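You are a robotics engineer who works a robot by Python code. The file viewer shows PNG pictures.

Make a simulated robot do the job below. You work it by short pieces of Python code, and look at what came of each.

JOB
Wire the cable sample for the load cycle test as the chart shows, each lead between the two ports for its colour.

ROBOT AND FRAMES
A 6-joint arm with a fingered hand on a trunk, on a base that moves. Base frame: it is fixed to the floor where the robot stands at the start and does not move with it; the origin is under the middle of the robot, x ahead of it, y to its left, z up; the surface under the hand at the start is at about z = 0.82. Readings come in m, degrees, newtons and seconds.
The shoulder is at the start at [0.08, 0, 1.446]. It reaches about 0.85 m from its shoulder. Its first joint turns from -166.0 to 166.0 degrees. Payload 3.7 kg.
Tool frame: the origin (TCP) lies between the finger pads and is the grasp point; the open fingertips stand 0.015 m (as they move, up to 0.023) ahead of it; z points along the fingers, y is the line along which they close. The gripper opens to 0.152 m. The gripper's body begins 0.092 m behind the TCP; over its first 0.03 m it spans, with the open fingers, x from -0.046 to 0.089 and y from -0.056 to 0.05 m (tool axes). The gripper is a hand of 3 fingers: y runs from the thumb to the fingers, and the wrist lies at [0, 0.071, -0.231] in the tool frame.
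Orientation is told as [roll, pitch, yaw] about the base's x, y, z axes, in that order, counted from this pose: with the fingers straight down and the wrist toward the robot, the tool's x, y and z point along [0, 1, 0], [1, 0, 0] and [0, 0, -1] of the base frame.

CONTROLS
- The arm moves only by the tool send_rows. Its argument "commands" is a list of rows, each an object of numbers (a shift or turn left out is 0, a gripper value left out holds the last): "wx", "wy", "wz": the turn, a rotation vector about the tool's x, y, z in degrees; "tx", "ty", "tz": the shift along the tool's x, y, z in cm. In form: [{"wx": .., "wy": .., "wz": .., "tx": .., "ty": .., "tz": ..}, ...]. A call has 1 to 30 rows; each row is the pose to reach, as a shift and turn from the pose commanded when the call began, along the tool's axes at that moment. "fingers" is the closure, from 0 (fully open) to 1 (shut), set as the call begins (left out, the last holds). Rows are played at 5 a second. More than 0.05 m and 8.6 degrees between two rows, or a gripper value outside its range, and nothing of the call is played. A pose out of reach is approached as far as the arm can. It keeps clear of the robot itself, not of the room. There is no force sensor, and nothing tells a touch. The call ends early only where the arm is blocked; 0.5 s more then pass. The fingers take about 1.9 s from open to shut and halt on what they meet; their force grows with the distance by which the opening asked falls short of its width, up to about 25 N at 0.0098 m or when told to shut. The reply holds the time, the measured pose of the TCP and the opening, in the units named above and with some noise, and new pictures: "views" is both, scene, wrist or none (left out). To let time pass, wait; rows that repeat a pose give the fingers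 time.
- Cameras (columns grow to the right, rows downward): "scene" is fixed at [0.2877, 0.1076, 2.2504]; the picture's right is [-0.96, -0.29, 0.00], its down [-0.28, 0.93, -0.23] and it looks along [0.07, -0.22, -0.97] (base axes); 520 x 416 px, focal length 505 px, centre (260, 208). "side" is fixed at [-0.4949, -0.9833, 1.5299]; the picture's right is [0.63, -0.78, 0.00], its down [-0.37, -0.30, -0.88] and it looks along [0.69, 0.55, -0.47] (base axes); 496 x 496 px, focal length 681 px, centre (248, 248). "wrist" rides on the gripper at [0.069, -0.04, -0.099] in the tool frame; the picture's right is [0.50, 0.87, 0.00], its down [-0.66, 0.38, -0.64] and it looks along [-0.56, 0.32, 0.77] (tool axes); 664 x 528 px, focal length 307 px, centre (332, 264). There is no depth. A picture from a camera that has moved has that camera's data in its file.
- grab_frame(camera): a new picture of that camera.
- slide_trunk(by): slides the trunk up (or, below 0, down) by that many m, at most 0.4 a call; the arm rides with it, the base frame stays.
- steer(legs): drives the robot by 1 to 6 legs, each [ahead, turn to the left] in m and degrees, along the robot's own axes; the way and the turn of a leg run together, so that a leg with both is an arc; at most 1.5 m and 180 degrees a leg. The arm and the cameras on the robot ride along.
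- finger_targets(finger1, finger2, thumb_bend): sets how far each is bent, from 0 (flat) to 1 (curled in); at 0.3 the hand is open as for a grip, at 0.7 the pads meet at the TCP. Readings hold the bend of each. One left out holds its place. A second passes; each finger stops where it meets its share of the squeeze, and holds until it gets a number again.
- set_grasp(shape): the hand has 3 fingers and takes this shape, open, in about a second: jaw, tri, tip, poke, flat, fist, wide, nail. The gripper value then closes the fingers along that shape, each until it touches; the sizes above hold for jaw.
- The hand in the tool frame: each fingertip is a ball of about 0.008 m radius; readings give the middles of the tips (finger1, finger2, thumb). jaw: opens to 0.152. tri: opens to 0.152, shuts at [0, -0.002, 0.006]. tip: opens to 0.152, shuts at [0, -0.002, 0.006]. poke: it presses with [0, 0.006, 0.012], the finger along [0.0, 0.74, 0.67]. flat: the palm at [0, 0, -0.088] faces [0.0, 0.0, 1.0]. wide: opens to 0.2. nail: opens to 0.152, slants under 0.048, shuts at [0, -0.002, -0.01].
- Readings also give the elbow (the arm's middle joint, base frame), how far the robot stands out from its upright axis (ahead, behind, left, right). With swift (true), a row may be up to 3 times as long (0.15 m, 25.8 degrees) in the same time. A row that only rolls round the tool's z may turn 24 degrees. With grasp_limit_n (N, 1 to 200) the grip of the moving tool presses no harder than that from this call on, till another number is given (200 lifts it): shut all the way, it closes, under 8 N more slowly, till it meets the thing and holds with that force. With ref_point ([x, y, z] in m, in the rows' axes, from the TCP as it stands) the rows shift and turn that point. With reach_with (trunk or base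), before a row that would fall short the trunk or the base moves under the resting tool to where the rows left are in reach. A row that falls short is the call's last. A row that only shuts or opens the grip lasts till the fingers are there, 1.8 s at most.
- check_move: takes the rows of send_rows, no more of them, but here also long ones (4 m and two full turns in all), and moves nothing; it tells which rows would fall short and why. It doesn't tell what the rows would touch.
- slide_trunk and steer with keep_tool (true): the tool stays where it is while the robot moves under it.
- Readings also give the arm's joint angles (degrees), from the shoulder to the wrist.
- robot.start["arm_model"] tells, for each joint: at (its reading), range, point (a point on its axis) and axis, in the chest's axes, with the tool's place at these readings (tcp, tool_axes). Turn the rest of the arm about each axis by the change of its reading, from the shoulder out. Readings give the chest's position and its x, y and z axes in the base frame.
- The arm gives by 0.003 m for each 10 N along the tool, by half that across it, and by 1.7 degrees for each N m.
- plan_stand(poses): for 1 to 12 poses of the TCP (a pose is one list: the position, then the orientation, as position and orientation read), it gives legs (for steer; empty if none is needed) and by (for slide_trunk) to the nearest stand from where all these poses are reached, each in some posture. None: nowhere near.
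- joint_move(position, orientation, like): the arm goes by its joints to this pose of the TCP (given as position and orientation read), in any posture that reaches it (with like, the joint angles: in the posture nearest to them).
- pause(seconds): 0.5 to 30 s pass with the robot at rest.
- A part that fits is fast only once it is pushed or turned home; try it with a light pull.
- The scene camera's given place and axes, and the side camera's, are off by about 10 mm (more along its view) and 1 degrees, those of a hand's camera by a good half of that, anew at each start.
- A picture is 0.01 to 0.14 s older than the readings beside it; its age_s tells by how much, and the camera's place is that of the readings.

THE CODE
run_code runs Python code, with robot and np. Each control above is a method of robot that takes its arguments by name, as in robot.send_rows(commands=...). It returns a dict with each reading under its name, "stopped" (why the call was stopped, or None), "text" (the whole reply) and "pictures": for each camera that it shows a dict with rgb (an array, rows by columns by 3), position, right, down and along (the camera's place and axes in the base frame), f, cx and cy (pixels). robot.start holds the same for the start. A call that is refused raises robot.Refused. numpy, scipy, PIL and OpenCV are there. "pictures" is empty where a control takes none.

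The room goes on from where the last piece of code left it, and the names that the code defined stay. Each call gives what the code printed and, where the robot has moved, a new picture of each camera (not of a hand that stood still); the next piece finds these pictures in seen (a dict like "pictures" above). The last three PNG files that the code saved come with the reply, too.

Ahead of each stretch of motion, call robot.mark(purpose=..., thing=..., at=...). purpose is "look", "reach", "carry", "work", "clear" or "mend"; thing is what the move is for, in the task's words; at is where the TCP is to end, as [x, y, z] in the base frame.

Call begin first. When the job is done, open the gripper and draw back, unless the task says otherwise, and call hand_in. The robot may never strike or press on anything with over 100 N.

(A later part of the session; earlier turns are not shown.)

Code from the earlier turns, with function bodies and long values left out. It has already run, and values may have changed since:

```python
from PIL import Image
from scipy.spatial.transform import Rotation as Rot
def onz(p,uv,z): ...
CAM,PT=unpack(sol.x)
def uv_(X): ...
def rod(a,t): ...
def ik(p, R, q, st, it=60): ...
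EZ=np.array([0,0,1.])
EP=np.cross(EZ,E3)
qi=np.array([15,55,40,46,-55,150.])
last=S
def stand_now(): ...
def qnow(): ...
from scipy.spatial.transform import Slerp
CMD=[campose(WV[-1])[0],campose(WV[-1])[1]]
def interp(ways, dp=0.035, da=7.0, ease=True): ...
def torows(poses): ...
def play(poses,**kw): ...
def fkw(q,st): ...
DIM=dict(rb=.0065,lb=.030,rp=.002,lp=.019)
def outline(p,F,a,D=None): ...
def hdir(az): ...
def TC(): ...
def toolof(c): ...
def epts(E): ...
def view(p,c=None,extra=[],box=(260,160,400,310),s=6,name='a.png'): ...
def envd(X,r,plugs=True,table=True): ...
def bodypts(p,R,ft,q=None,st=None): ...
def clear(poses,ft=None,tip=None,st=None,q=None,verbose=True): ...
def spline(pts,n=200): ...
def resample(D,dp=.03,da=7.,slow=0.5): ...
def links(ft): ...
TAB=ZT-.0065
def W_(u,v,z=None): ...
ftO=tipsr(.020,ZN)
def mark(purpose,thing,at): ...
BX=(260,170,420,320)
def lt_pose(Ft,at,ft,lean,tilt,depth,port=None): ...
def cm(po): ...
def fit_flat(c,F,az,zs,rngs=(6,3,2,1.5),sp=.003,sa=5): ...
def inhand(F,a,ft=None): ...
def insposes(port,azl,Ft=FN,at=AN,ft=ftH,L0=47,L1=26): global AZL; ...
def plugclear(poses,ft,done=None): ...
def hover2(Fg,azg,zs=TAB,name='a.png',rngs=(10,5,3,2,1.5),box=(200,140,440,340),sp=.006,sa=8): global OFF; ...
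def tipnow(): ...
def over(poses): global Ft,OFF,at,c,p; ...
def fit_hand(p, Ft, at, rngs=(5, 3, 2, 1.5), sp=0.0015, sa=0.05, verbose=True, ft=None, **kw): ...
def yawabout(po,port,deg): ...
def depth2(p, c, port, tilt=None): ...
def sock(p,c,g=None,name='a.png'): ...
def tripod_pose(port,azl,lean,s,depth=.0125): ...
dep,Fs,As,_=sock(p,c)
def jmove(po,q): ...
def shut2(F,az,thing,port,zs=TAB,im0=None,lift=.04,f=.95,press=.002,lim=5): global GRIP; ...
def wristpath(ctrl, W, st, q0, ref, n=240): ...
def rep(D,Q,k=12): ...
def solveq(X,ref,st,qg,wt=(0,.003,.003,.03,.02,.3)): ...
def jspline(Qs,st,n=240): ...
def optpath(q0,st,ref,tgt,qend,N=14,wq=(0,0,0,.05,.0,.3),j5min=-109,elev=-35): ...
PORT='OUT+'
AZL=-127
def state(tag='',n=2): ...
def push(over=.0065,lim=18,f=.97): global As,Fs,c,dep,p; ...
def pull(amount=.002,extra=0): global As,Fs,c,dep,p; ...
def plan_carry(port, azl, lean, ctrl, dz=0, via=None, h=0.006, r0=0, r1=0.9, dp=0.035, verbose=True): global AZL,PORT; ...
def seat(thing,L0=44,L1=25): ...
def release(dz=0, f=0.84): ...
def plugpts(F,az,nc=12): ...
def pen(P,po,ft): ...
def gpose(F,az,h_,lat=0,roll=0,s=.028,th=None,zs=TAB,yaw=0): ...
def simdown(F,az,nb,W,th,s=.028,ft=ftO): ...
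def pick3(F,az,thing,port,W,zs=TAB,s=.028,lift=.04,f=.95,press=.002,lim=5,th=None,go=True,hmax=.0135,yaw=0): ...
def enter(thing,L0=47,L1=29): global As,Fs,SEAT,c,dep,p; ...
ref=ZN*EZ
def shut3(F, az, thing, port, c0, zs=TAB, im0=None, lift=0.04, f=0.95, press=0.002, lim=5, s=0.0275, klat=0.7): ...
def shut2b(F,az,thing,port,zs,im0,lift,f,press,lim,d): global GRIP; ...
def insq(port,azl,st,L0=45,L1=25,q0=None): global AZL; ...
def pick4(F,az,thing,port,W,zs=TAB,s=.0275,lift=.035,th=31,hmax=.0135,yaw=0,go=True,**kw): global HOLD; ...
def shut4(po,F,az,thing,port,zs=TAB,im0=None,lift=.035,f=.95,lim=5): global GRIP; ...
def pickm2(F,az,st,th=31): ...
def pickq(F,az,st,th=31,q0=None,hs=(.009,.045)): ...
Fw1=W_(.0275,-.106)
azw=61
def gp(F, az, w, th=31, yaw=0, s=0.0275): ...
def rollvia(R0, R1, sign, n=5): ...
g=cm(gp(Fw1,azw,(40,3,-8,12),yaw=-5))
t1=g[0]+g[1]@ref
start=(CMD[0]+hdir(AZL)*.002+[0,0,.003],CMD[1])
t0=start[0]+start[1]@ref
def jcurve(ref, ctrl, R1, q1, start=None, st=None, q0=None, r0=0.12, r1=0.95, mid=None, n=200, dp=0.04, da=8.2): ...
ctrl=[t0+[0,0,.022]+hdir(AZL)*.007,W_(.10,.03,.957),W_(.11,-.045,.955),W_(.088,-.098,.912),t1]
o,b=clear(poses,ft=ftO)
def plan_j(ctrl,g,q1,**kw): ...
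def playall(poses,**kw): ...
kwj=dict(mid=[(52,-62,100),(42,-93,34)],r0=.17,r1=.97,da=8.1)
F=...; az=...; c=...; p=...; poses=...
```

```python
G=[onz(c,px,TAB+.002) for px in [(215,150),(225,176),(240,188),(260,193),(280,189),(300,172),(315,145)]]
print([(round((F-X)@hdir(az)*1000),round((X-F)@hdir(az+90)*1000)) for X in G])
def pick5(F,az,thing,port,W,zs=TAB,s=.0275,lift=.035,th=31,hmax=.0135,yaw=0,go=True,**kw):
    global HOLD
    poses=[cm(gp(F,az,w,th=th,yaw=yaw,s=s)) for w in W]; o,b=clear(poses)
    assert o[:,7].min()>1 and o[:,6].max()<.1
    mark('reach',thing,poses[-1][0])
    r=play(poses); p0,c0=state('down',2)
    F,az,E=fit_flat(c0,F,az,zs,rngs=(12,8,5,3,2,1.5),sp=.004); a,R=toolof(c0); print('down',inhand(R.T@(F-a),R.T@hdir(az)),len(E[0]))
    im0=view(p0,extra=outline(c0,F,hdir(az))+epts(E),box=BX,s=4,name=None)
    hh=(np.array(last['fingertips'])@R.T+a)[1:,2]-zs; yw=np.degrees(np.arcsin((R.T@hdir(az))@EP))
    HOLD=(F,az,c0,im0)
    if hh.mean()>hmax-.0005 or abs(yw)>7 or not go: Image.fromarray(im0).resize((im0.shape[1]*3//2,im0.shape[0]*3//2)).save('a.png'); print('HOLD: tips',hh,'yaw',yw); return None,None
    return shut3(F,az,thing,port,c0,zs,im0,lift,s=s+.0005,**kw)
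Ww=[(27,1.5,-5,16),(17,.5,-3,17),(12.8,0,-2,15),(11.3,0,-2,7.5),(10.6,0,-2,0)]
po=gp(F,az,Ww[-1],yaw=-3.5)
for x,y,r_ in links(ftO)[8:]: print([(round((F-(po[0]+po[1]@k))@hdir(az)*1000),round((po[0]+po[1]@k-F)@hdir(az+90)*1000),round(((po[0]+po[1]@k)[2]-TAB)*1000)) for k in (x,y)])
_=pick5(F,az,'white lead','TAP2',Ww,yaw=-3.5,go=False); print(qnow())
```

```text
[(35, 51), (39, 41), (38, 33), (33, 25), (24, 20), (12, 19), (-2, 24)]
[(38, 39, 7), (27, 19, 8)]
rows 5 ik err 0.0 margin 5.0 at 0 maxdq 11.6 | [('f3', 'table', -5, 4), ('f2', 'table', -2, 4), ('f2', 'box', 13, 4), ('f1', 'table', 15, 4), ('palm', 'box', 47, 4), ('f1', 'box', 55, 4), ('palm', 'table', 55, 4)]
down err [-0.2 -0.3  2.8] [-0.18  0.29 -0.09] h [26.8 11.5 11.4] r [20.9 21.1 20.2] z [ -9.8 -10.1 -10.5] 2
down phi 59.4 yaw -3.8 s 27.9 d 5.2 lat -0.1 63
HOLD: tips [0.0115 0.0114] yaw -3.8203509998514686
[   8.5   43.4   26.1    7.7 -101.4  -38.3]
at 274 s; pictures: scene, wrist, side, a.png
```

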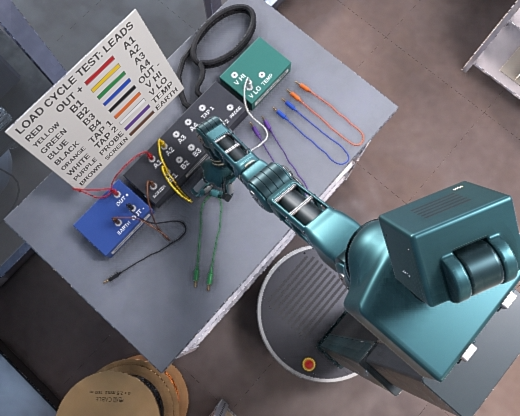

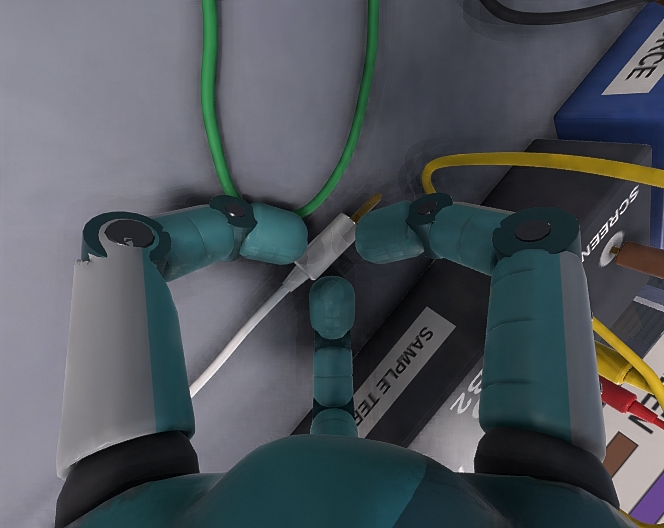

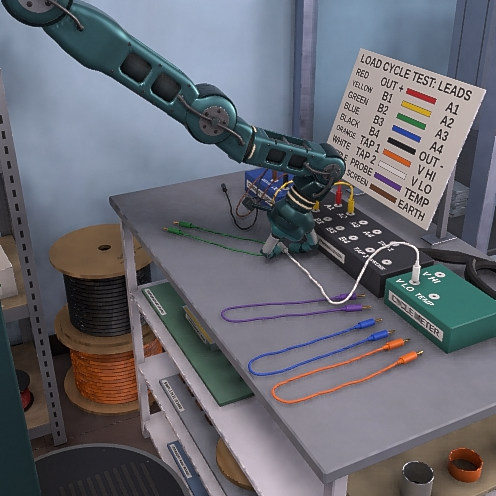

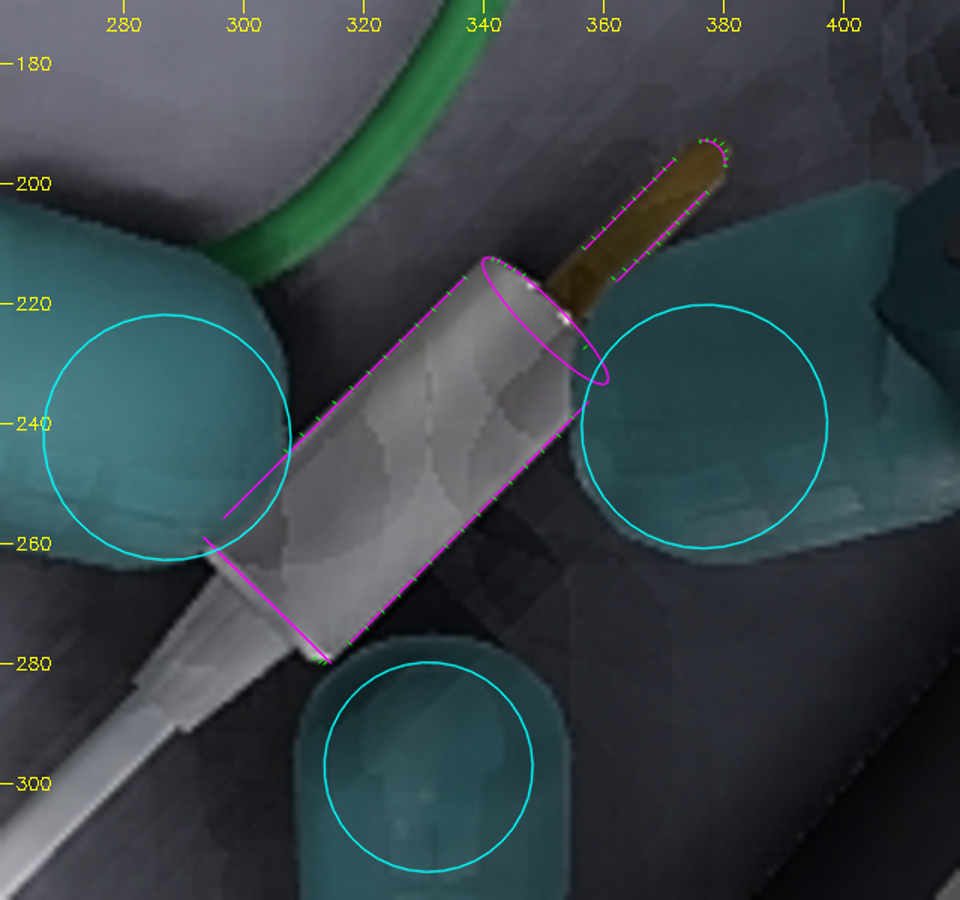

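```python
F,az,c0,im0=HOLD
L=[cm(gp(F,az,w,yaw=-3.5)) for w in [(17,0,-2.5,0),(25,.5,-4,1),(36,1,-7,3)]]; o,b=clear(L); print(o[:,4])
Ft,at=shut4((CMD[0]-[0,0,.0018],CMD[1]),F,az,'white lead','TAP2',im0=im0,lift=0)
def liftto(L,thing,port):
    global Ft,at,p,c
    mark('carry',thing,PT[port]+[0,0,.03]); r=play(L); p,c=state('lift',3)
    Ft,at,E=fit_hand(p,Ft,at); print('lift',inhand(Ft,at)); view(p,extra=outline(TC(),Ft,at)+epts(E),box=BX,s=5,name='b.png')
liftto(L,'white lead','TAP2')
```

```text
rows 3 ik err 0.0 margin 2.6 at 2 maxdq 11.4 | [('f3', 'table', 2, 0), ('f2', 'table', 4, 0), ('f2', 'box', 13, 0), ('f1', 'table', 21, 0), ('palm', 'box', 51, 0), ('f1', 'box', 56, 0), ('palm', 'table', 62, 0)]
[-104.0294 -108.5308 -112.4236]
shut err [0.2 0.6 2.6] [ 0.13  0.07 -0.01] h [21.7 11.  10.4] r [11.7 15.5 14. ] z [-11.6 -10.  -10.1] 1
shut phi 59.1 yaw -4.6 s 25.3 d 4.4 lat -0.5
lift err [0.1 0.3 2.3] [-0.32  0.27  0.13] h [48.  38.2 36.2] r [10.  15.1 14. ] z [-12.1  -9.6 -10.1] 7
hand F [12.  -1.9  8. ] tip [27.8 -3.5 17.9] n 49 good 43
lift phi 58.0 yaw -5.0 s 26.2 d 4.7 lat 0.1
at 276 s; pictures: scene, wrist, side, a.png, b.png
```

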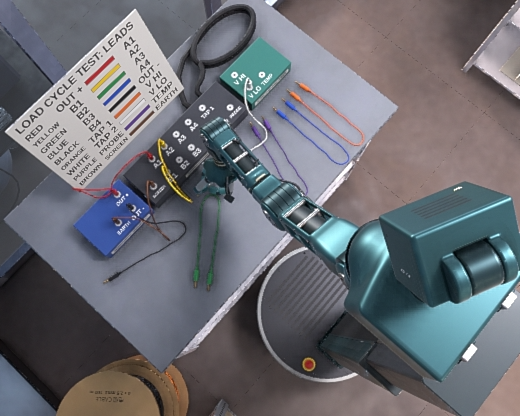

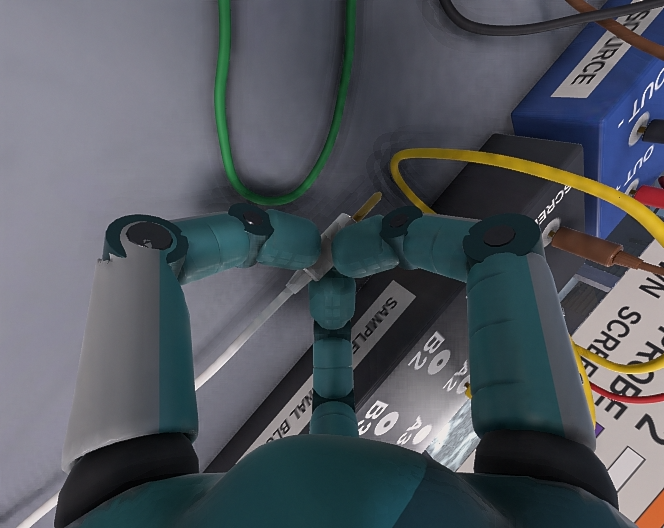

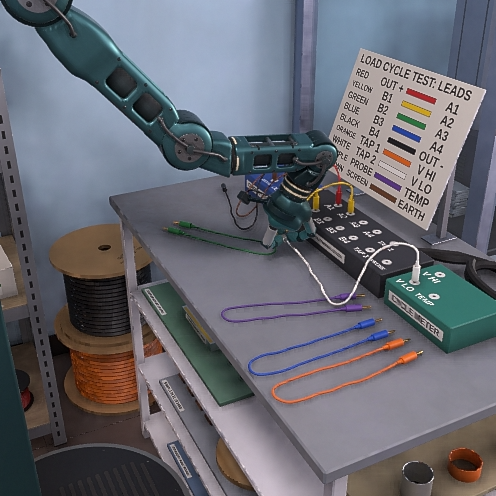

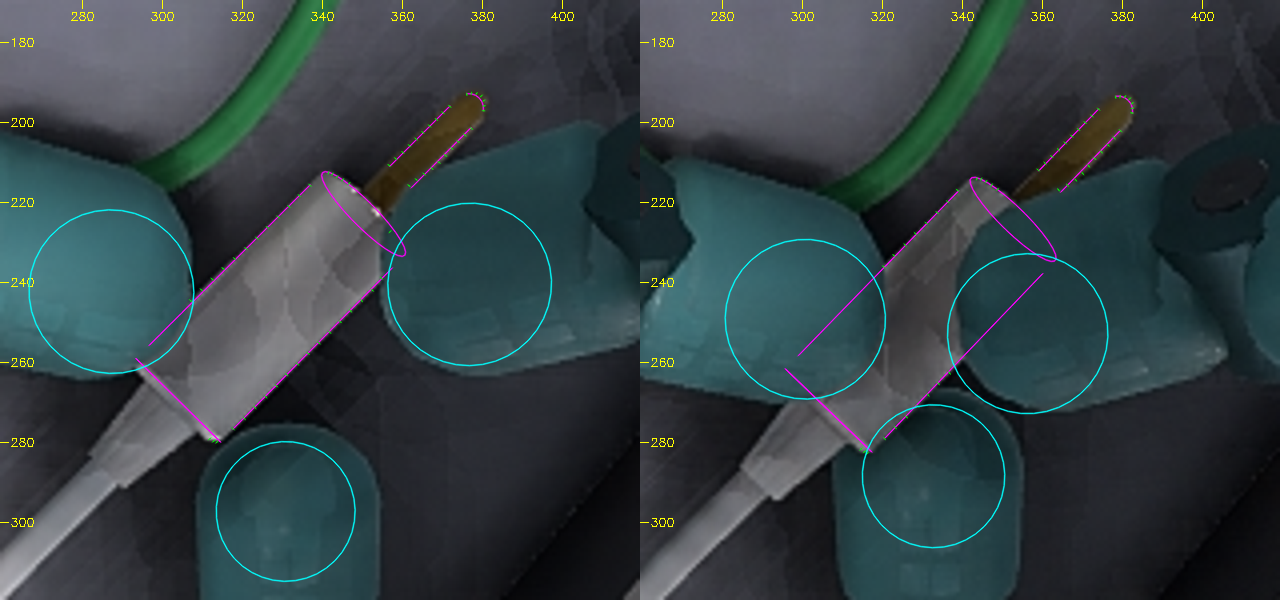

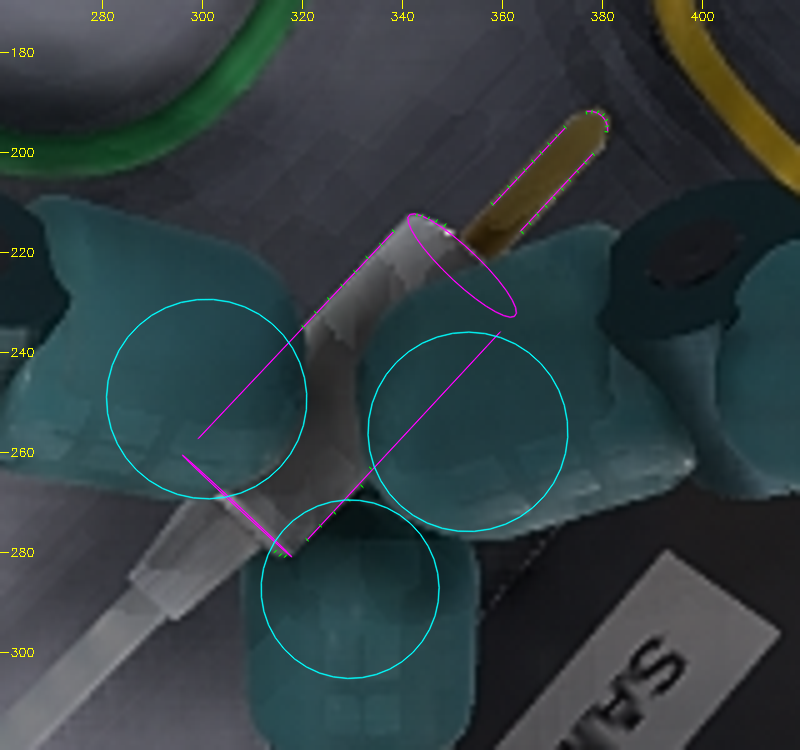

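```python
st0=stand_now(); ft=np.array(last['fingertips'])
for a in (-145,-148,-151,-154):
    o=insq('TAP2',a,st0,L0=44); print(a,o[:,6].max().round(1),o[:,7].min().round(0),o[:,2].min().round(0),o[:,5].max().round(0),o[0,:6].round(0))
def carry_j(port,azl,lean,ctrl,mid=None,r0=0,r1=.92,h=.006,da=8.1,st=None,start=None):
    global AZL,PORT
    AZL=azl; PORT=port; phi=np.degrees(np.arccos(at[2])); ft=np.array(last['fingertips']); lean=min(lean,phi); tip=Ft+at*DIM['lp']; st=st or stand_now()
    po=cm(lt_pose(Ft,at,ft,lean,phi-lean,-h)); X=po[0]+po[1]@tip; q1=ik(*po,qi,st)[0]
    poses=jcurve(tip,list(ctrl)+[X],po[1],q1,n=700,mid=mid,r0=r0,r1=r1,da=da,st=st,start=start); o,b=clear(poses,tip=tip,st=st)
    P_=insposes(port,azl,Ft,at,ft,L0=lean,L1=25); clear(P_,st=st,q=o[-1,:6]); print('plugs',plugclear(poses,ft),plugclear(P_,ft))
    print('max turn',round(max(np.degrees(Rot.from_matrix(a[1].T@b[1]).magnitude()) for a,b in zip([start or CMD]+poses[:-1],poses)),2))
    for P,row in list(zip(poses,o))[::3]:
        x=P[0]+P[1]@tip; a=P[1]@at; print(uv_(x).round(3),x[2].round(3),'plug az',np.degrees(np.arctan2(a[1],a[0])).round(),'el',np.degrees(np.arcsin(a[2])).round(),row[:6].round(0))
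    return poses
OFF=np.array([0,.001,.0022]); t0=tipnow(); print(uv_(t0),t0[2],qnow())
poses=carry_j('TAP2',-150,44,[W_(.05,-.10,.868),W_(.13,-.10,.885),W_(.19,-.06,.90),W_(.208,-.012,.895)],mid=[(40,-104,22),(64,-78,80)])
```

```text
-145 0.0 5.0 38.0 167.0 [ 32.  37.  43.  69. -50. 140.]
-148 0.0 -0.0 44.0 172.0 [ 32.  34.  48.  67. -48. 144.]
-151 0.0 -5.0 49.0 177.0 [ 32.  32.  52.  64. -46. 149.]
-154 0.0 -10.0 53.0 182.0 [ 31.  30.  56.  61. -43. 153.]
[ 0.0093 -0.1042] 0.8492112891410444 [   8.8   32.8   53.5    7.9 -113.   -37.4]
rows 30 ik err 0.0 margin 2.6 at 0 maxdq 10.4 | [('tip', 'box', 2, 29), ('cam', 'plug VLO', 15, 29), ('f1', 'box', 16, 29), ('f3', 'table', 19, 0), ('f2', 'box', 25, 0), ('f2', 'table', 27, 0), ('tip', 'table', 28, 0)]
rows 5 ik err 0.0 margin -7.8 at 4 maxdq 39.2 | [('cam', 'plug VLO', 9, 1), ('f1', 'box', 10, 1), ('f3', 'box', 19, 3), ('f2', 'box', 23, 3), ('cam', 'box', 51, 1), ('palm', 'plug VLO', 64, 1), ('palm', 'box', 65, 1)]
plugs (8, 'cam', 'VLO', 29) (3, 'cam', 'VLO', 1)
max turn 8.48
[ 0.011 -0.104] 0.85 plug az 59.0 el -2.0 [   9.   28.   61.    9. -112.  -36.]
[ 0.045 -0.101] 0.863 plug az 37.0 el 3.0 [  15.   16.   82.   19. -111.  -18.]
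[ 0.081 -0.099] 0.874 plug az 13.0 el 8.0 [  20.   11.   89.   29. -108.    2.]
[ 0.114 -0.095] 0.882 plug az -10.0 el 9.0 [  25.    8.   91.   40. -104.   23.]
[ 0.141 -0.087] 0.888 plug az -32.0 el 6.0 [ 27.   8.  92.  50. -96.  42.]
[ 0.162 -0.076] 0.893 plug az -51.0 el -3.0 [ 29.   9.  90.  59. -87.  62.]
[ 0.178 -0.062] 0.896 plug az -67.0 el -17.0 [ 30.  11.  87.  64. -77.  82.]
[ 0.191 -0.046] 0.897 plug az -81.0 el -35.0 [ 30.  16.  82.  67. -67. 102.]
[ 0.2   -0.029] 0.895 plug az -96.0 el -54.0 [ 31.  21.  74.  67. -58. 122.]
[ 0.207 -0.014] 0.89 plug az -122.0 el -72.0 [ 32.  25.  64.  66. -48. 141.]
at 276 s; pictures: none, as the robot has not moved
```

```python
def insscan(port,azls,leans,zs,st=None):
    st=st or stand_now(); ft=np.array(last['fingertips'])
    for z in zs:
        for L in leans:
            row=[]
            for a in azls:
                o=insq(port,a,st[:3]+(z,),L0=L); P_=insposes(port,a,Ft,at,ft,L0=L,L1=25)[1:4]
                pc=plugclear(P_,ft); ch=min(envd(X,r_)['chart'] for po in P_ for nm,X,r_ in bodypts(po[0],po[1],ft))
                row.append('%d: %s j3 %d j6 %d pl %d %s ch %d'%(a,'ok' if o[:,6].max()<.1 else 'XX',o[:,2].min(),o[:,5].max(),pc[0],pc[1],ch*1000))
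            print(round(z,3),L,' | '.join(row))
insscan('TAP2',(-138,-141,-144,-147),(44,40,36),(st0[3],1.37))
for L in (44,40,36):
    P_=insposes('TAP2',-142,Ft,at,ft,L0=L,L1=25)[1]; X=P_[0]+P_[1]@np.array([.08,-.046,-.115]); print(L,uv_(X),X[2])
```

```text
1.395 44 -138: XX j3 20 j6 156 pl 8 cam ch 94 | -141: ok j3 25 j6 161 pl 5 cam ch 95 | -144: ok j3 35 j6 165 pl 2 cam ch 96 | -147: ok j3 41 j6 170 pl 2 cam ch 97
1.395 40 -138: ok j3 26 j6 156 pl 15 cam ch 91 | -141: ok j3 35 j6 161 pl 12 cam ch 93 | -144: ok j3 41 j6 165 pl 10 cam ch 94 | -147: ok j3 46 j6 170 pl 9 cam ch 94
1.395 36 -138: ok j3 35 j6 156 pl 22 cam ch 88 | -141: ok j3 41 j6 161 pl 19 cam ch 90 | -144: ok j3 46 j6 165 pl 17 cam ch 91 | -147: ok j3 50 j6 170 pl 16 cam ch 92
1.37 44 -138: ok j3 33 j6 161 pl 8 cam ch 94 | -141: ok j3 40 j6 165 pl 5 cam ch 95 | -144: ok j3 46 j6 169 pl 2 cam ch 96 | -147: ok j3 51 j6 174 pl 2 cam ch 97
1.37 40 -138: ok j3 40 j6 161 pl 15 cam ch 91 | -141: ok j3 46 j6 165 pl 12 cam ch 93 | -144: ok j3 50 j6 169 pl 10 cam ch 94 | -147: ok j3 54 j6 174 pl 9 cam ch 94
1.37 36 -138: ok j3 46 j6 161 pl 22 cam ch 88 | -141: ok j3 50 j6 165 pl 19 cam ch 90 | -144: ok j3 54 j6 169 pl 17 cam ch 91 | -147: ok j3 57 j6 174 pl 16 cam ch 92
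44 [0.3445 0.0116] 0.9489692135492725
40 [0.3403 0.0132] 0.9557582838440801
36 [0.3359 0.0148] 0.9621024497702358
at 276 s; pictures: none, as the robot has not moved
```

```python
poses=carry_j('TAP2',-140,41,[W_(.05,-.103,.866),W_(.13,-.11,.882),W_(.19,-.068,.90),W_(.208,-.012,.896)],mid=[(38,-103,20),(62,-78,76)])
if len(poses)<=30: mark('carry','white lead',poses[-1][0]); over(poses)
```

```text
rows 30 ik err 0.0 margin 2.7 at 0 maxdq 17.6 | [('tip', 'box', 2, 29), ('f1', 'box', 17, 29), ('f3', 'table', 19, 0), ('cam', 'plug VLO', 23, 29), ('f2', 'box', 25, 0), ('f2', 'table', 27, 0), ('tip', 'table', 28, 0)]
rows 5 ik err 0.0 margin 6.1 at 4 maxdq 32.1 | [('f1', 'box', 11, 3), ('cam', 'plug VLO', 18, 1), ('f3', 'box', 19, 3), ('f2', 'box', 23, 3), ('cam', 'box', 56, 1), ('palm', 'plug VLO', 62, 1), ('f1', 'table', 67, 3)]
plugs (16, 'cam', 'VLO', 29) (11, 'cam', 'VLO', 1)
max turn 8.23
[ 0.011 -0.104] 0.85 plug az 59.0 el -2.0 [   9.   28.   61.    9. -112.  -36.]
[ 0.045 -0.104] 0.862 plug az 37.0 el 3.0 [  15.   15.   83.   18. -111.  -19.]
[ 0.081 -0.104] 0.872 plug az 14.0 el 8.0 [  20.    9.   90.   28. -108.    1.]
[ 0.114 -0.102] 0.88 plug az -9.0 el 10.0 [  24.    6.   94.   38. -103.   21.]
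[ 0.141 -0.096] 0.886 plug az -31.0 el 7.0 [ 27.   5.  95.  48. -95.  40.]
[ 0.162 -0.084] 0.891 plug az -51.0 el -0.0 [ 29.   6.  93.  56. -86.  59.]
[ 0.179 -0.068] 0.895 plug az -67.0 el -14.0 [ 30.   9.  90.  63. -77.  78.]
[ 0.192 -0.048] 0.897 plug az -80.0 el -31.0 [ 30.  14.  83.  66. -68.  98.]
[ 0.202 -0.028] 0.895 plug az -92.0 el -50.0 [ 31.  21.  73.  68. -59. 117.]
[ 0.208 -0.011] 0.889 plug az -115.0 el -70.0 [ 32.  28.  59.  69. -52. 134.]
over err [-0.1  1.8  1.8] [-0.01 -0.17 -0.15] h [ 96.4 106.5 104.2] r [ 9.2 13.8 14. ] z [-12.3 -10.5 -10.1] 6
hand F [12.  -1.5  8.3] tip [27.7 -2.8 18.3] n 48 good 39
tip-hole mm [-0.2  1.6  5.4] axis [-0.249 -0.135 -0.959] [('B4', 18), ('TAP2', 60), ('PROBE', 60), ('A3', 42), ('A4', 60), ('TAP1', 60)] [0.1 0.1 0.1]
phi 57.5 yaw -4.1 s 25.8 d 5.6 lat 0.3
at 283 s; pictures: scene, wrist, side, a.png
```

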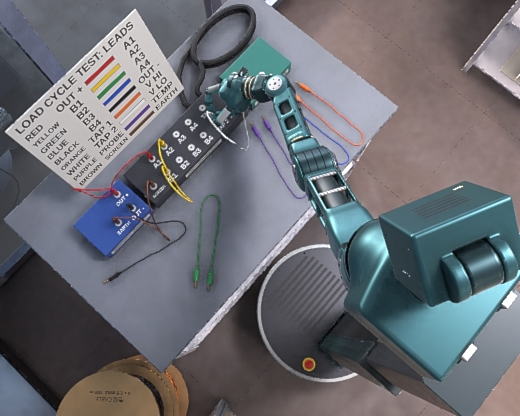

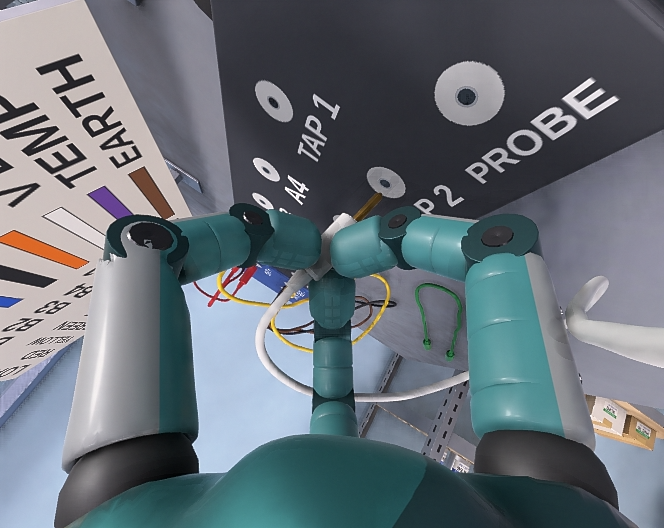

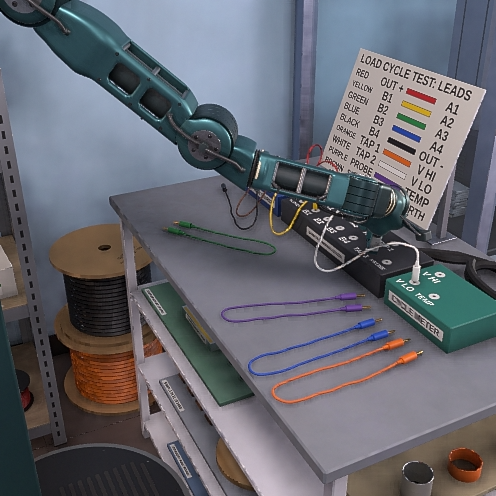

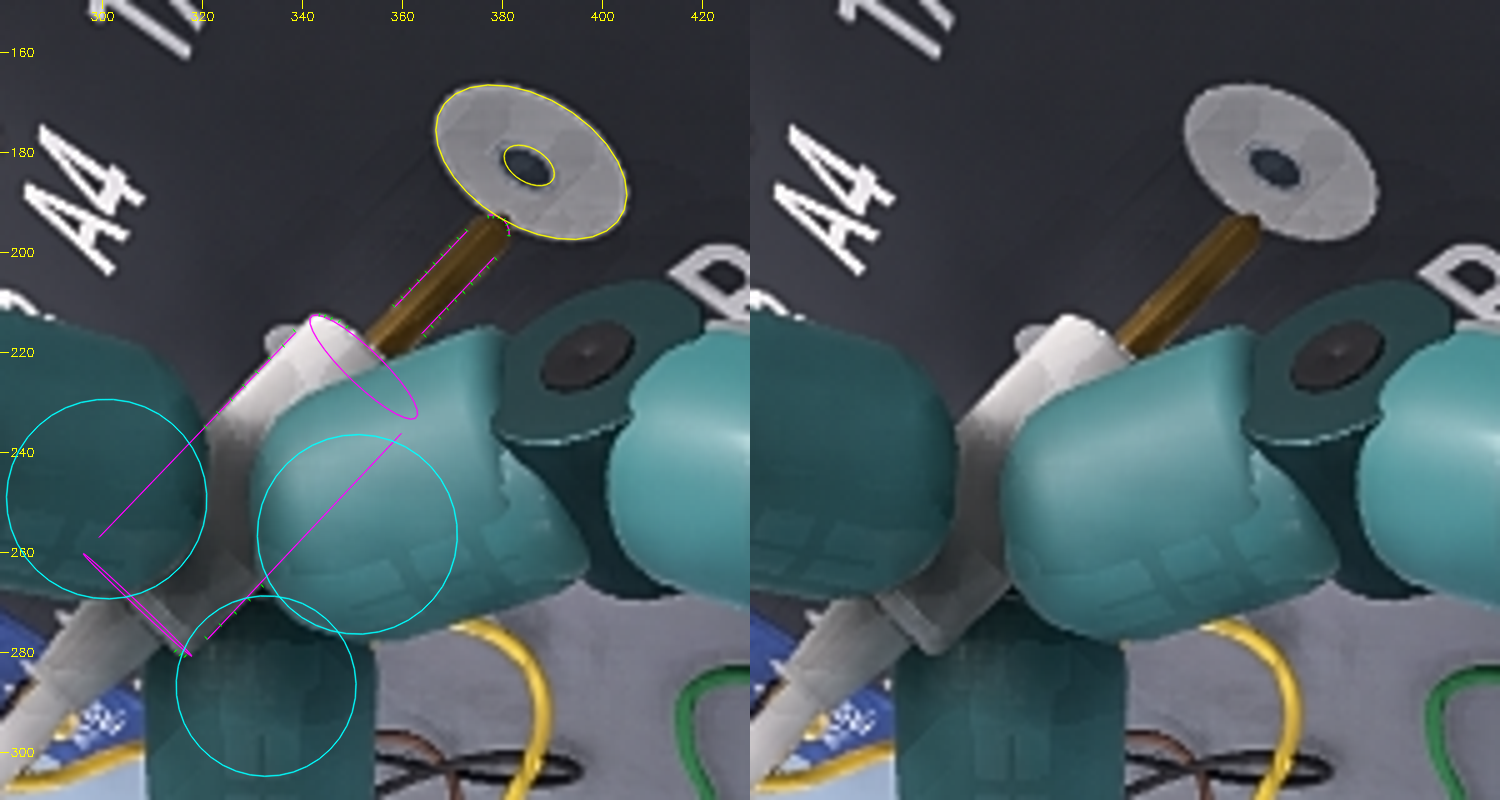

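```python
ok=seat('white lead',L0=41,L1=25); print(ok)
```

```text
rows 8 ik err 0.0 margin 24.0 at 6 maxdq 9.1 | [('f1', 'box', 12, 2), ('f3', 'box', 21, 7), ('cam', 'plug VLO', 22, 2), ('f2', 'box', 22, 7), ('cam', 'box', 59, 2), ('palm', 'plug VLO', 62, 2), ('f1', 'plug VLO', 65, 4)]
(15, 'cam', 'VLO', 2)
in err [0.2 1.4 2.5] [ 0.07 -0.04 -0.18] h [90.6 96.4 95.3] r [ 9.5 13.7 14.7] z [-11.8  -9.9 -10.1] 9
DEPTH 6.1 front,rear [(6.0, 10), (6.8, 3)] | phi 23.5 yaw -4.2 s 27.6 d 3.4 lat 2.2
push err [1.6 1.5 6.7] [ 0.01 -0.42 -0.15] h [84.2 84.4 83.3] r [ 5.1 15.2 13.8] z [-15.3  -8.9  -9.4] 8
lag [ 1.7 -0.3  4.9]
DEPTH 8.1 front,rear [(7.8, 4), (8.1, 6)] | phi 24.3 yaw -3.4 s 17.5 d 2.7 lat 1.2
SHORT
False
at 287 s; pictures: scene, wrist, side, a.png
```

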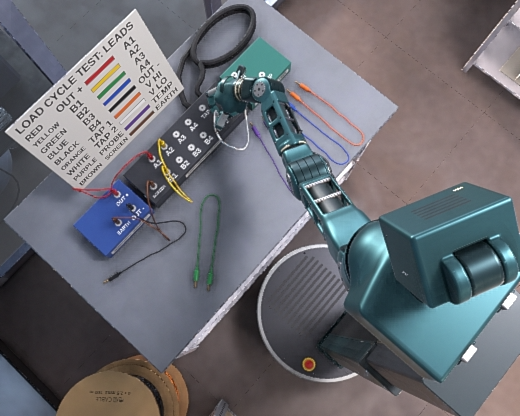

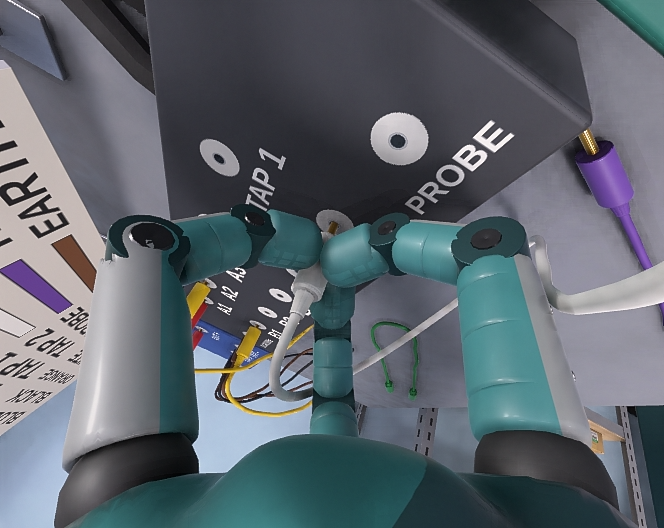

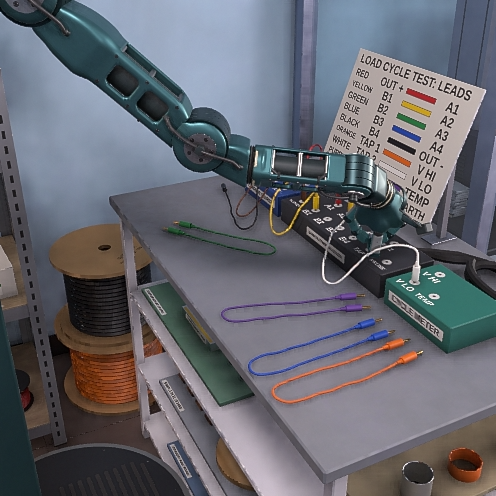

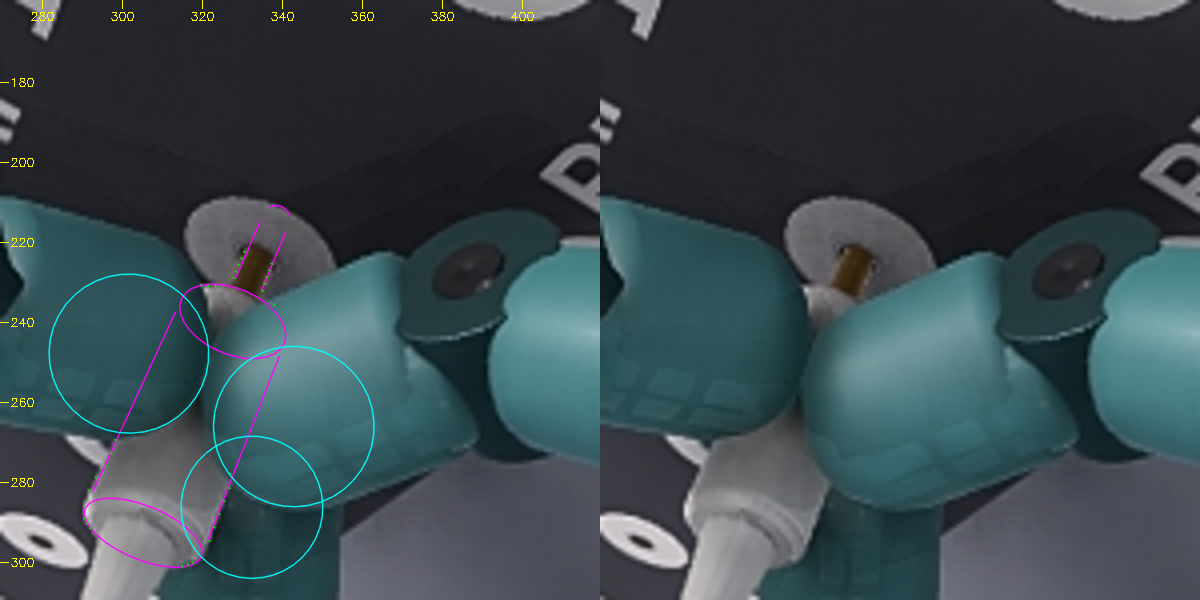

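```python
t_,R_=toolof(c); ft=np.array(last['fingertips']); tips=ft@R_.T+t_
print(As,((Fs-PT['TAP2'])*1000).round(1))
for X in tips: w=X-Fs; print('s',round(-w@As*1000,1),'radial',round(np.linalg.norm(w-(w@As)*As)*1000,1),'az',round(np.degrees(np.arctan2(*(w-(w@As)*As)[1::-1]))))
print(last['bend'],OFF,qnow())
```

```text
[ 0.0189  0.0031 -0.9998] [-0.3 -0.  10.7]
s 18.1 radial 16.3 az -141
s 18.1 radial 11.8 az 134
s 16.9 radial 14.2 az -69
[0.78, 0.72, 0.59] [-0.0001  0.0018  0.0018] [ 28.3  39.4  44.2  47.9 -50.4 143.9]
at 287 s; pictures: none, as the robot has not moved
```

```python
g=tripod_pose('TAP2',AZL,15,.029,depth=.008)
lag=toolof(c)[0]-CMD[0]-OFF
p1=(CMD[0]+lag*[0,0,1],CMD[1]); L=[p1]+interp([g+(.007,)]) if False else None
sl=Slerp([0,1],Rot.from_matrix([CMD[1],g[1]])); k0=p1[0]+p1[1]@ref; k1=g[0]+g[1]@ref; print((k1-k0)*1000,np.degrees(Rot.from_matrix(CMD[1].T@g[1]).magnitude()))
L=[p1]+[(k0+(k1-k0)*t-sl(t).as_matrix()@ref,sl(t).as_matrix()) for t in (.3,.7,1)]
o,b=clear([(x[0]+OFF,x[1]) for x in L]+[(g[0]+OFF-[0,0,.008],g[1])]); print(o[-2:].round(0))
if o[:,7].min()>1.5 and o[:,6].max()<.1:
    mark('mend','white lead',g[0]); r=play(L,fingers=.865,grasp_limit_n=200)
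    r=play([g]*2,fingers=1.0,grasp_limit_n=25); p,c=state('regrip',2); dep,Fs,As,_=sock(p,c,(.006,.008,.01))
    t_,R_=toolof(c); tips=np.array(last['fingertips'])@R_.T+t_
    for X in tips: w=X-Fs; print('s',round(-w@As*1000,1),'radial',round(np.linalg.norm(w-(w@As)*As)*1000,1),'az',round(np.degrees(np.arctan2(*(w-(w@As)*As)[1::-1]))))
```

```text
[ 9.2951  6.4401 13.3152] 12.629164889307633
rows 5 ik err 0.0 margin 25.5 at 2 maxdq 4.2 | [('f1', 'box', 14, 0), ('f3', 'box', 17, 0), ('f2', 'box', 19, 0), ('cam', 'plug VLO', 36, 0), ('f1', 'table', 69, 0), ('f1', 'plug VLO', 70, 0), ('palm', 'plug VLO', 72, 0)]
[[ 24.  38.  53.  36. -56. 146.   0.  26.]
 [ 24.  39.  51.  37. -54. 145.   0.  27.]]
regrip err [-1.5  0.4  1.6] [-0.18  0.17 -0.01] h [93.1 96.4 96.9] r [ 9.2 14.  13.3] z [-10.7  -9.9 -10.5] 8
DEPTH 5.3 front,rear [(5.0, 9), (5.7, 3)] | phi 17.5 yaw 2.5 s 27.7 d -2.7 lat -2.0
s 23.3 radial 12.9 az -149
s 27.0 radial 14.1 az 117
s 28.4 radial 10.1 az -37
at 290 s; pictures: scene, wrist, side, a.png
```

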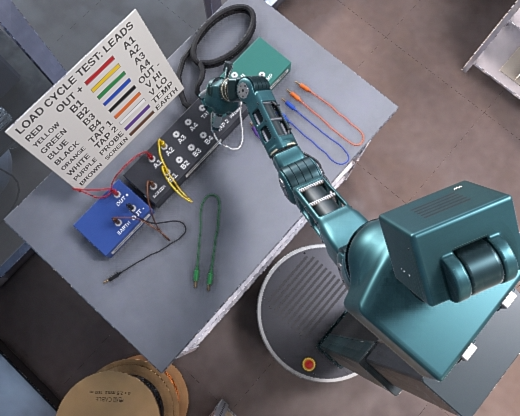

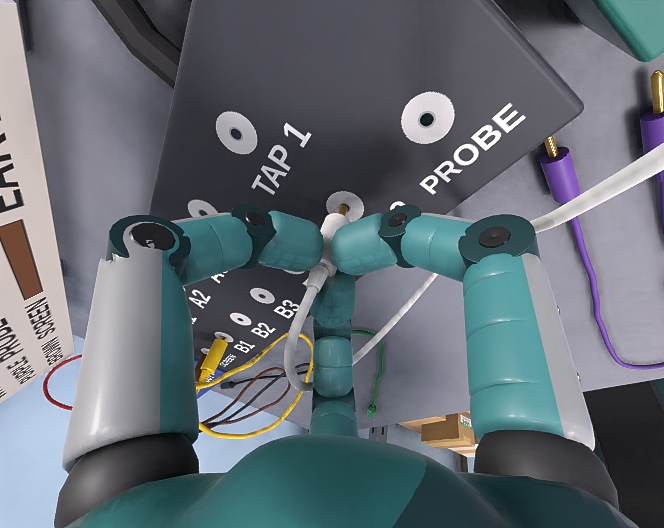

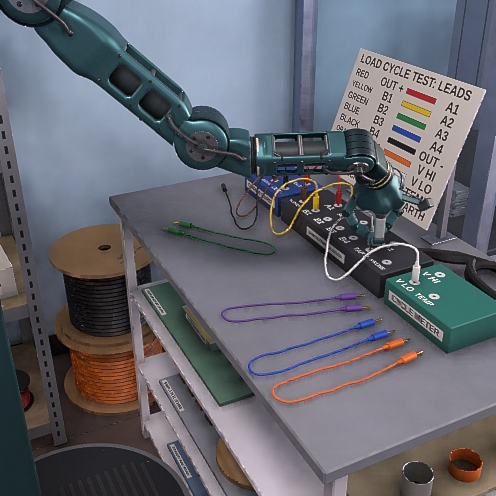

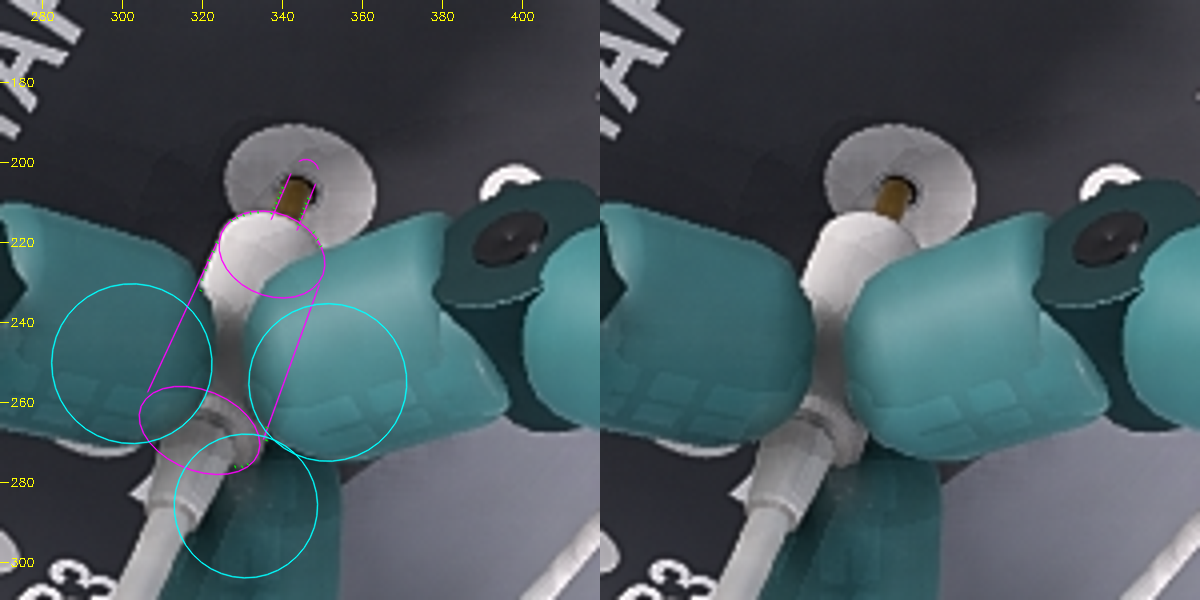

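```python
print(As,(Fs-PT['TAP2'])*1000)
t_,R_=toolof(c); K=Fs-As*.026; e=(PT['TAP2']-K)*[1,1,0]; print('grip centre off the hole axis',e*1000)
OFF=t_-CMD[0]
d=np.clip(e*.7,-.002,.002); D_=.0142-dep+.008; n=5
poses=[(CMD[0]+d*min(1,k/1.5)-[0,0,D_*k/n],CMD[1]) for k in range(1,n+1)]
mark('work','white lead',poses[-1][0])
r=play(poses); p,c=state('push',2); print('lag',((toolof(c)[0]-CMD[0]-OFF)*1000).round(1)); dep,Fs,As,_=sock(p,c)
```

```text
[-0.0648  0.0021 -0.9979] [ 1.0633 -0.0349 13.3704]
grip centre off the hole axis [-2.7486  0.0901 -0.    ]
push err [-0.6 -0.3 11.3] [-0.36 -0.4  -0.09] h [87.  89.1 89.7] r [ 8.9 14.  13.3] z [-11.9  -9.9 -10.5] 9
lag [ 0.9 -0.8  9.7]
DEPTH 11.7 front,rear [(11.7, 8), (12.3, 3)] | phi 17.2 yaw 2.9 s 26.8 d -2.2 lat -1.8
at 291 s; pictures: scene, wrist, side, a.png
```

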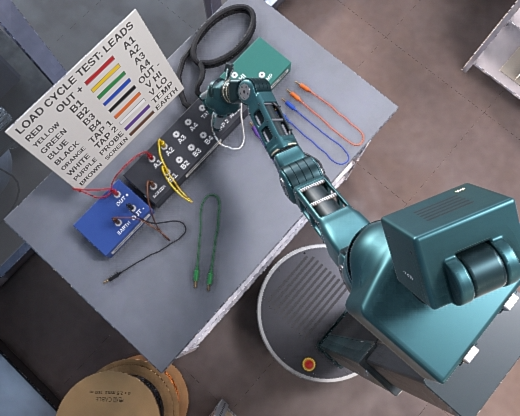

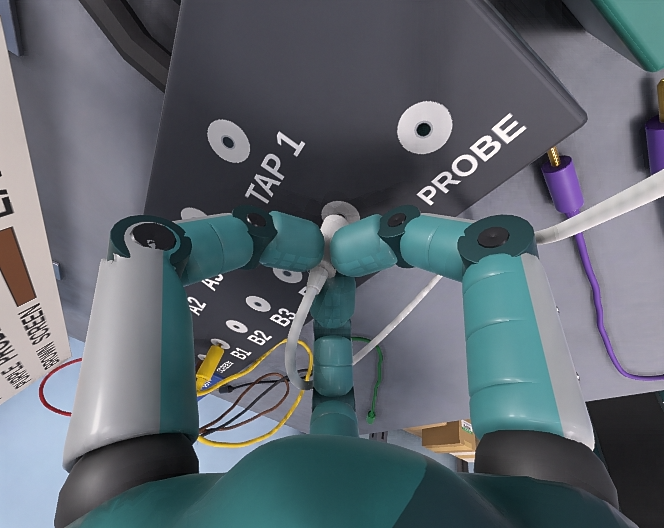

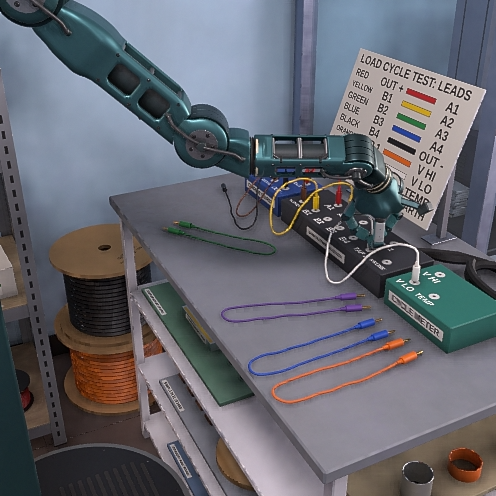

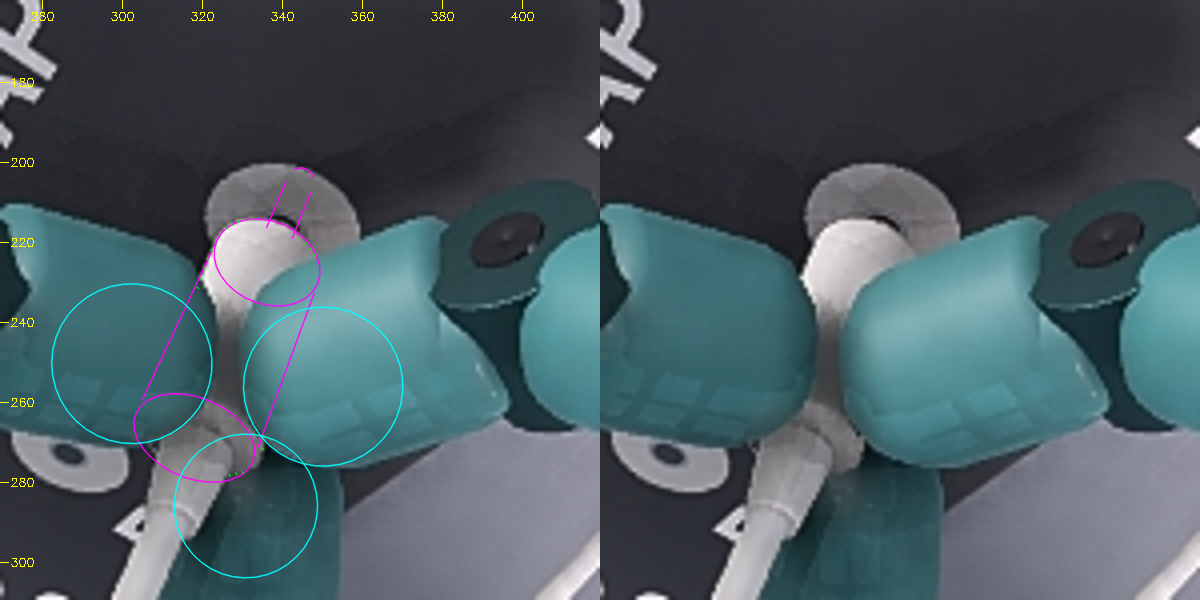

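```python
print(As,(Fs-PT['TAP2'])*1000)
def straighten(frac=1.):
    ax=np.cross(As,-EZ); an=np.arcsin(np.linalg.norm(ax))*frac; Rr=rod(ax/np.linalg.norm(ax),an); Hc=PT[PORT]-[0,0,.004]
    t_,R_=toolof(c); t2=Hc+Rr@(t_-Hc); print('turn',round(np.degrees(an),1),'shift',((t2-t_)*1000).round(1))
    return (CMD[0]+(t2-t_),Rr@CMD[1])
po=straighten()
poses=[(po[0]+[0,0,.001],po[1]),(po[0]-[0,0,.001],po[1]),(po[0]-[0,0,.002],po[1])]
r=play(poses); p,c=state('push',2); print('lag',((toolof(c)[0]-CMD[0]-OFF)*1000).round(1)); dep,Fs,As,_=sock(p,c); print(As)
```

```text
[-0.055   0.0086 -0.9984] [ 0.5468 -0.0858  6.9259]
turn 3.2 shift [-1.4  0.2 -0.1]
push err [ 0.  -0.5 11.3] [-0.2  -0.45 -0.19] h [84.5 86.8 88.3] r [ 8.9 14.  13.3] z [-11.9  -9.9 -10.5] 9
lag [ 1.5 -0.9  9.7]
DEPTH 13.2 front,rear [(13.1, 8), (14.3, 3)] | phi 18.5 yaw 4.2 s 26.3 d -1.8 lat -2.1
[-0.0303  0.0048 -0.9995]
at 292 s; pictures: scene, wrist, side, a.png
```

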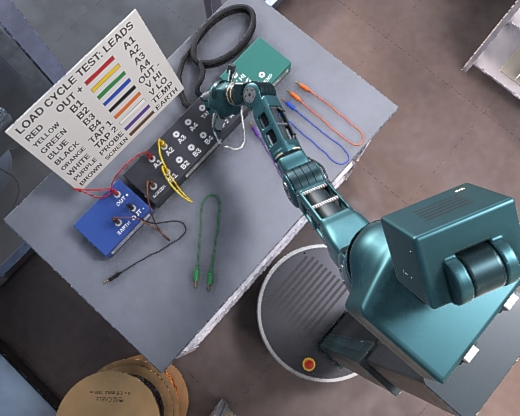

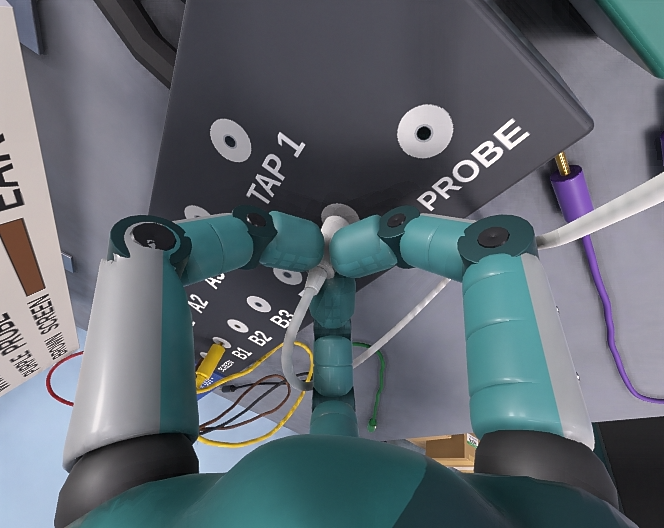

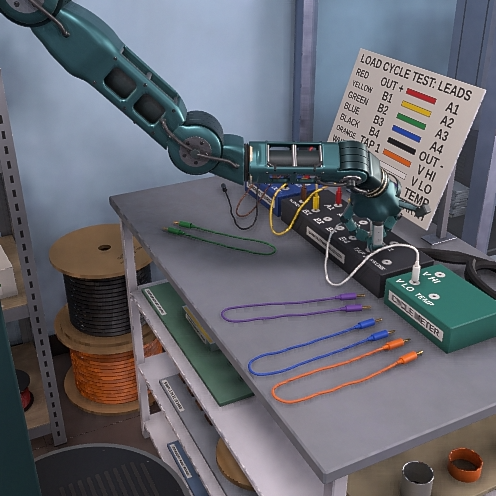

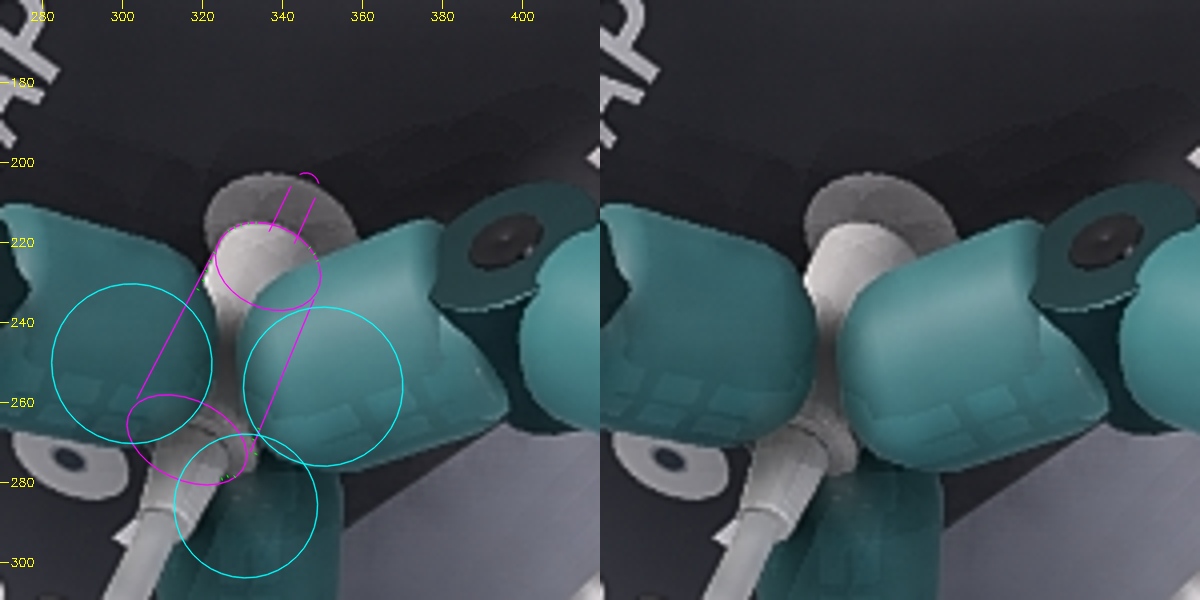

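```python
r=play([(CMD[0]+[-.0006,0,-.0025],CMD[1])]); p,c=state('push',2); print('lag',((toolof(c)[0]-CMD[0]-OFF)*1000).round(1)); dep,Fs,As,_=sock(p,c); print(As)
if dep>.0133: pull(amount=.0015); print(As)
```

```text
push err [ 0.5 -0.6 10.1] [-0.17 -0.35 -0.17] h [80.8 83.1 84.6] r [ 8.9 14.  13.3] z [-11.9  -9.9 -10.5] 9
lag [ 2.  -1.1  8.5]
DEPTH 17.1 front,rear [(17.0, 8), (17.9, 3)] | phi 17.7 yaw 3.8 s 26.5 d -2.1 lat -1.8
[-0.0183  0.0086 -0.9998]
pull err [-1.1  0.2 -0.3] [ 0.07  0.2  -0.09] h [79.6 83.2 84.5] r [ 8.4 14.  13.3] z [-10.4  -9.9 -10.5] 9
lag [ 0.4 -0.3 -1.9]
DEPTH 17.6 front,rear [(17.5, 8), (18.5, 3)] | phi 17.1 yaw 3.1 s 27.1 d -2.3 lat -1.6
[-0.0112  0.0117 -0.9999]
at 293 s; pictures: scene, wrist, side, a.png
```

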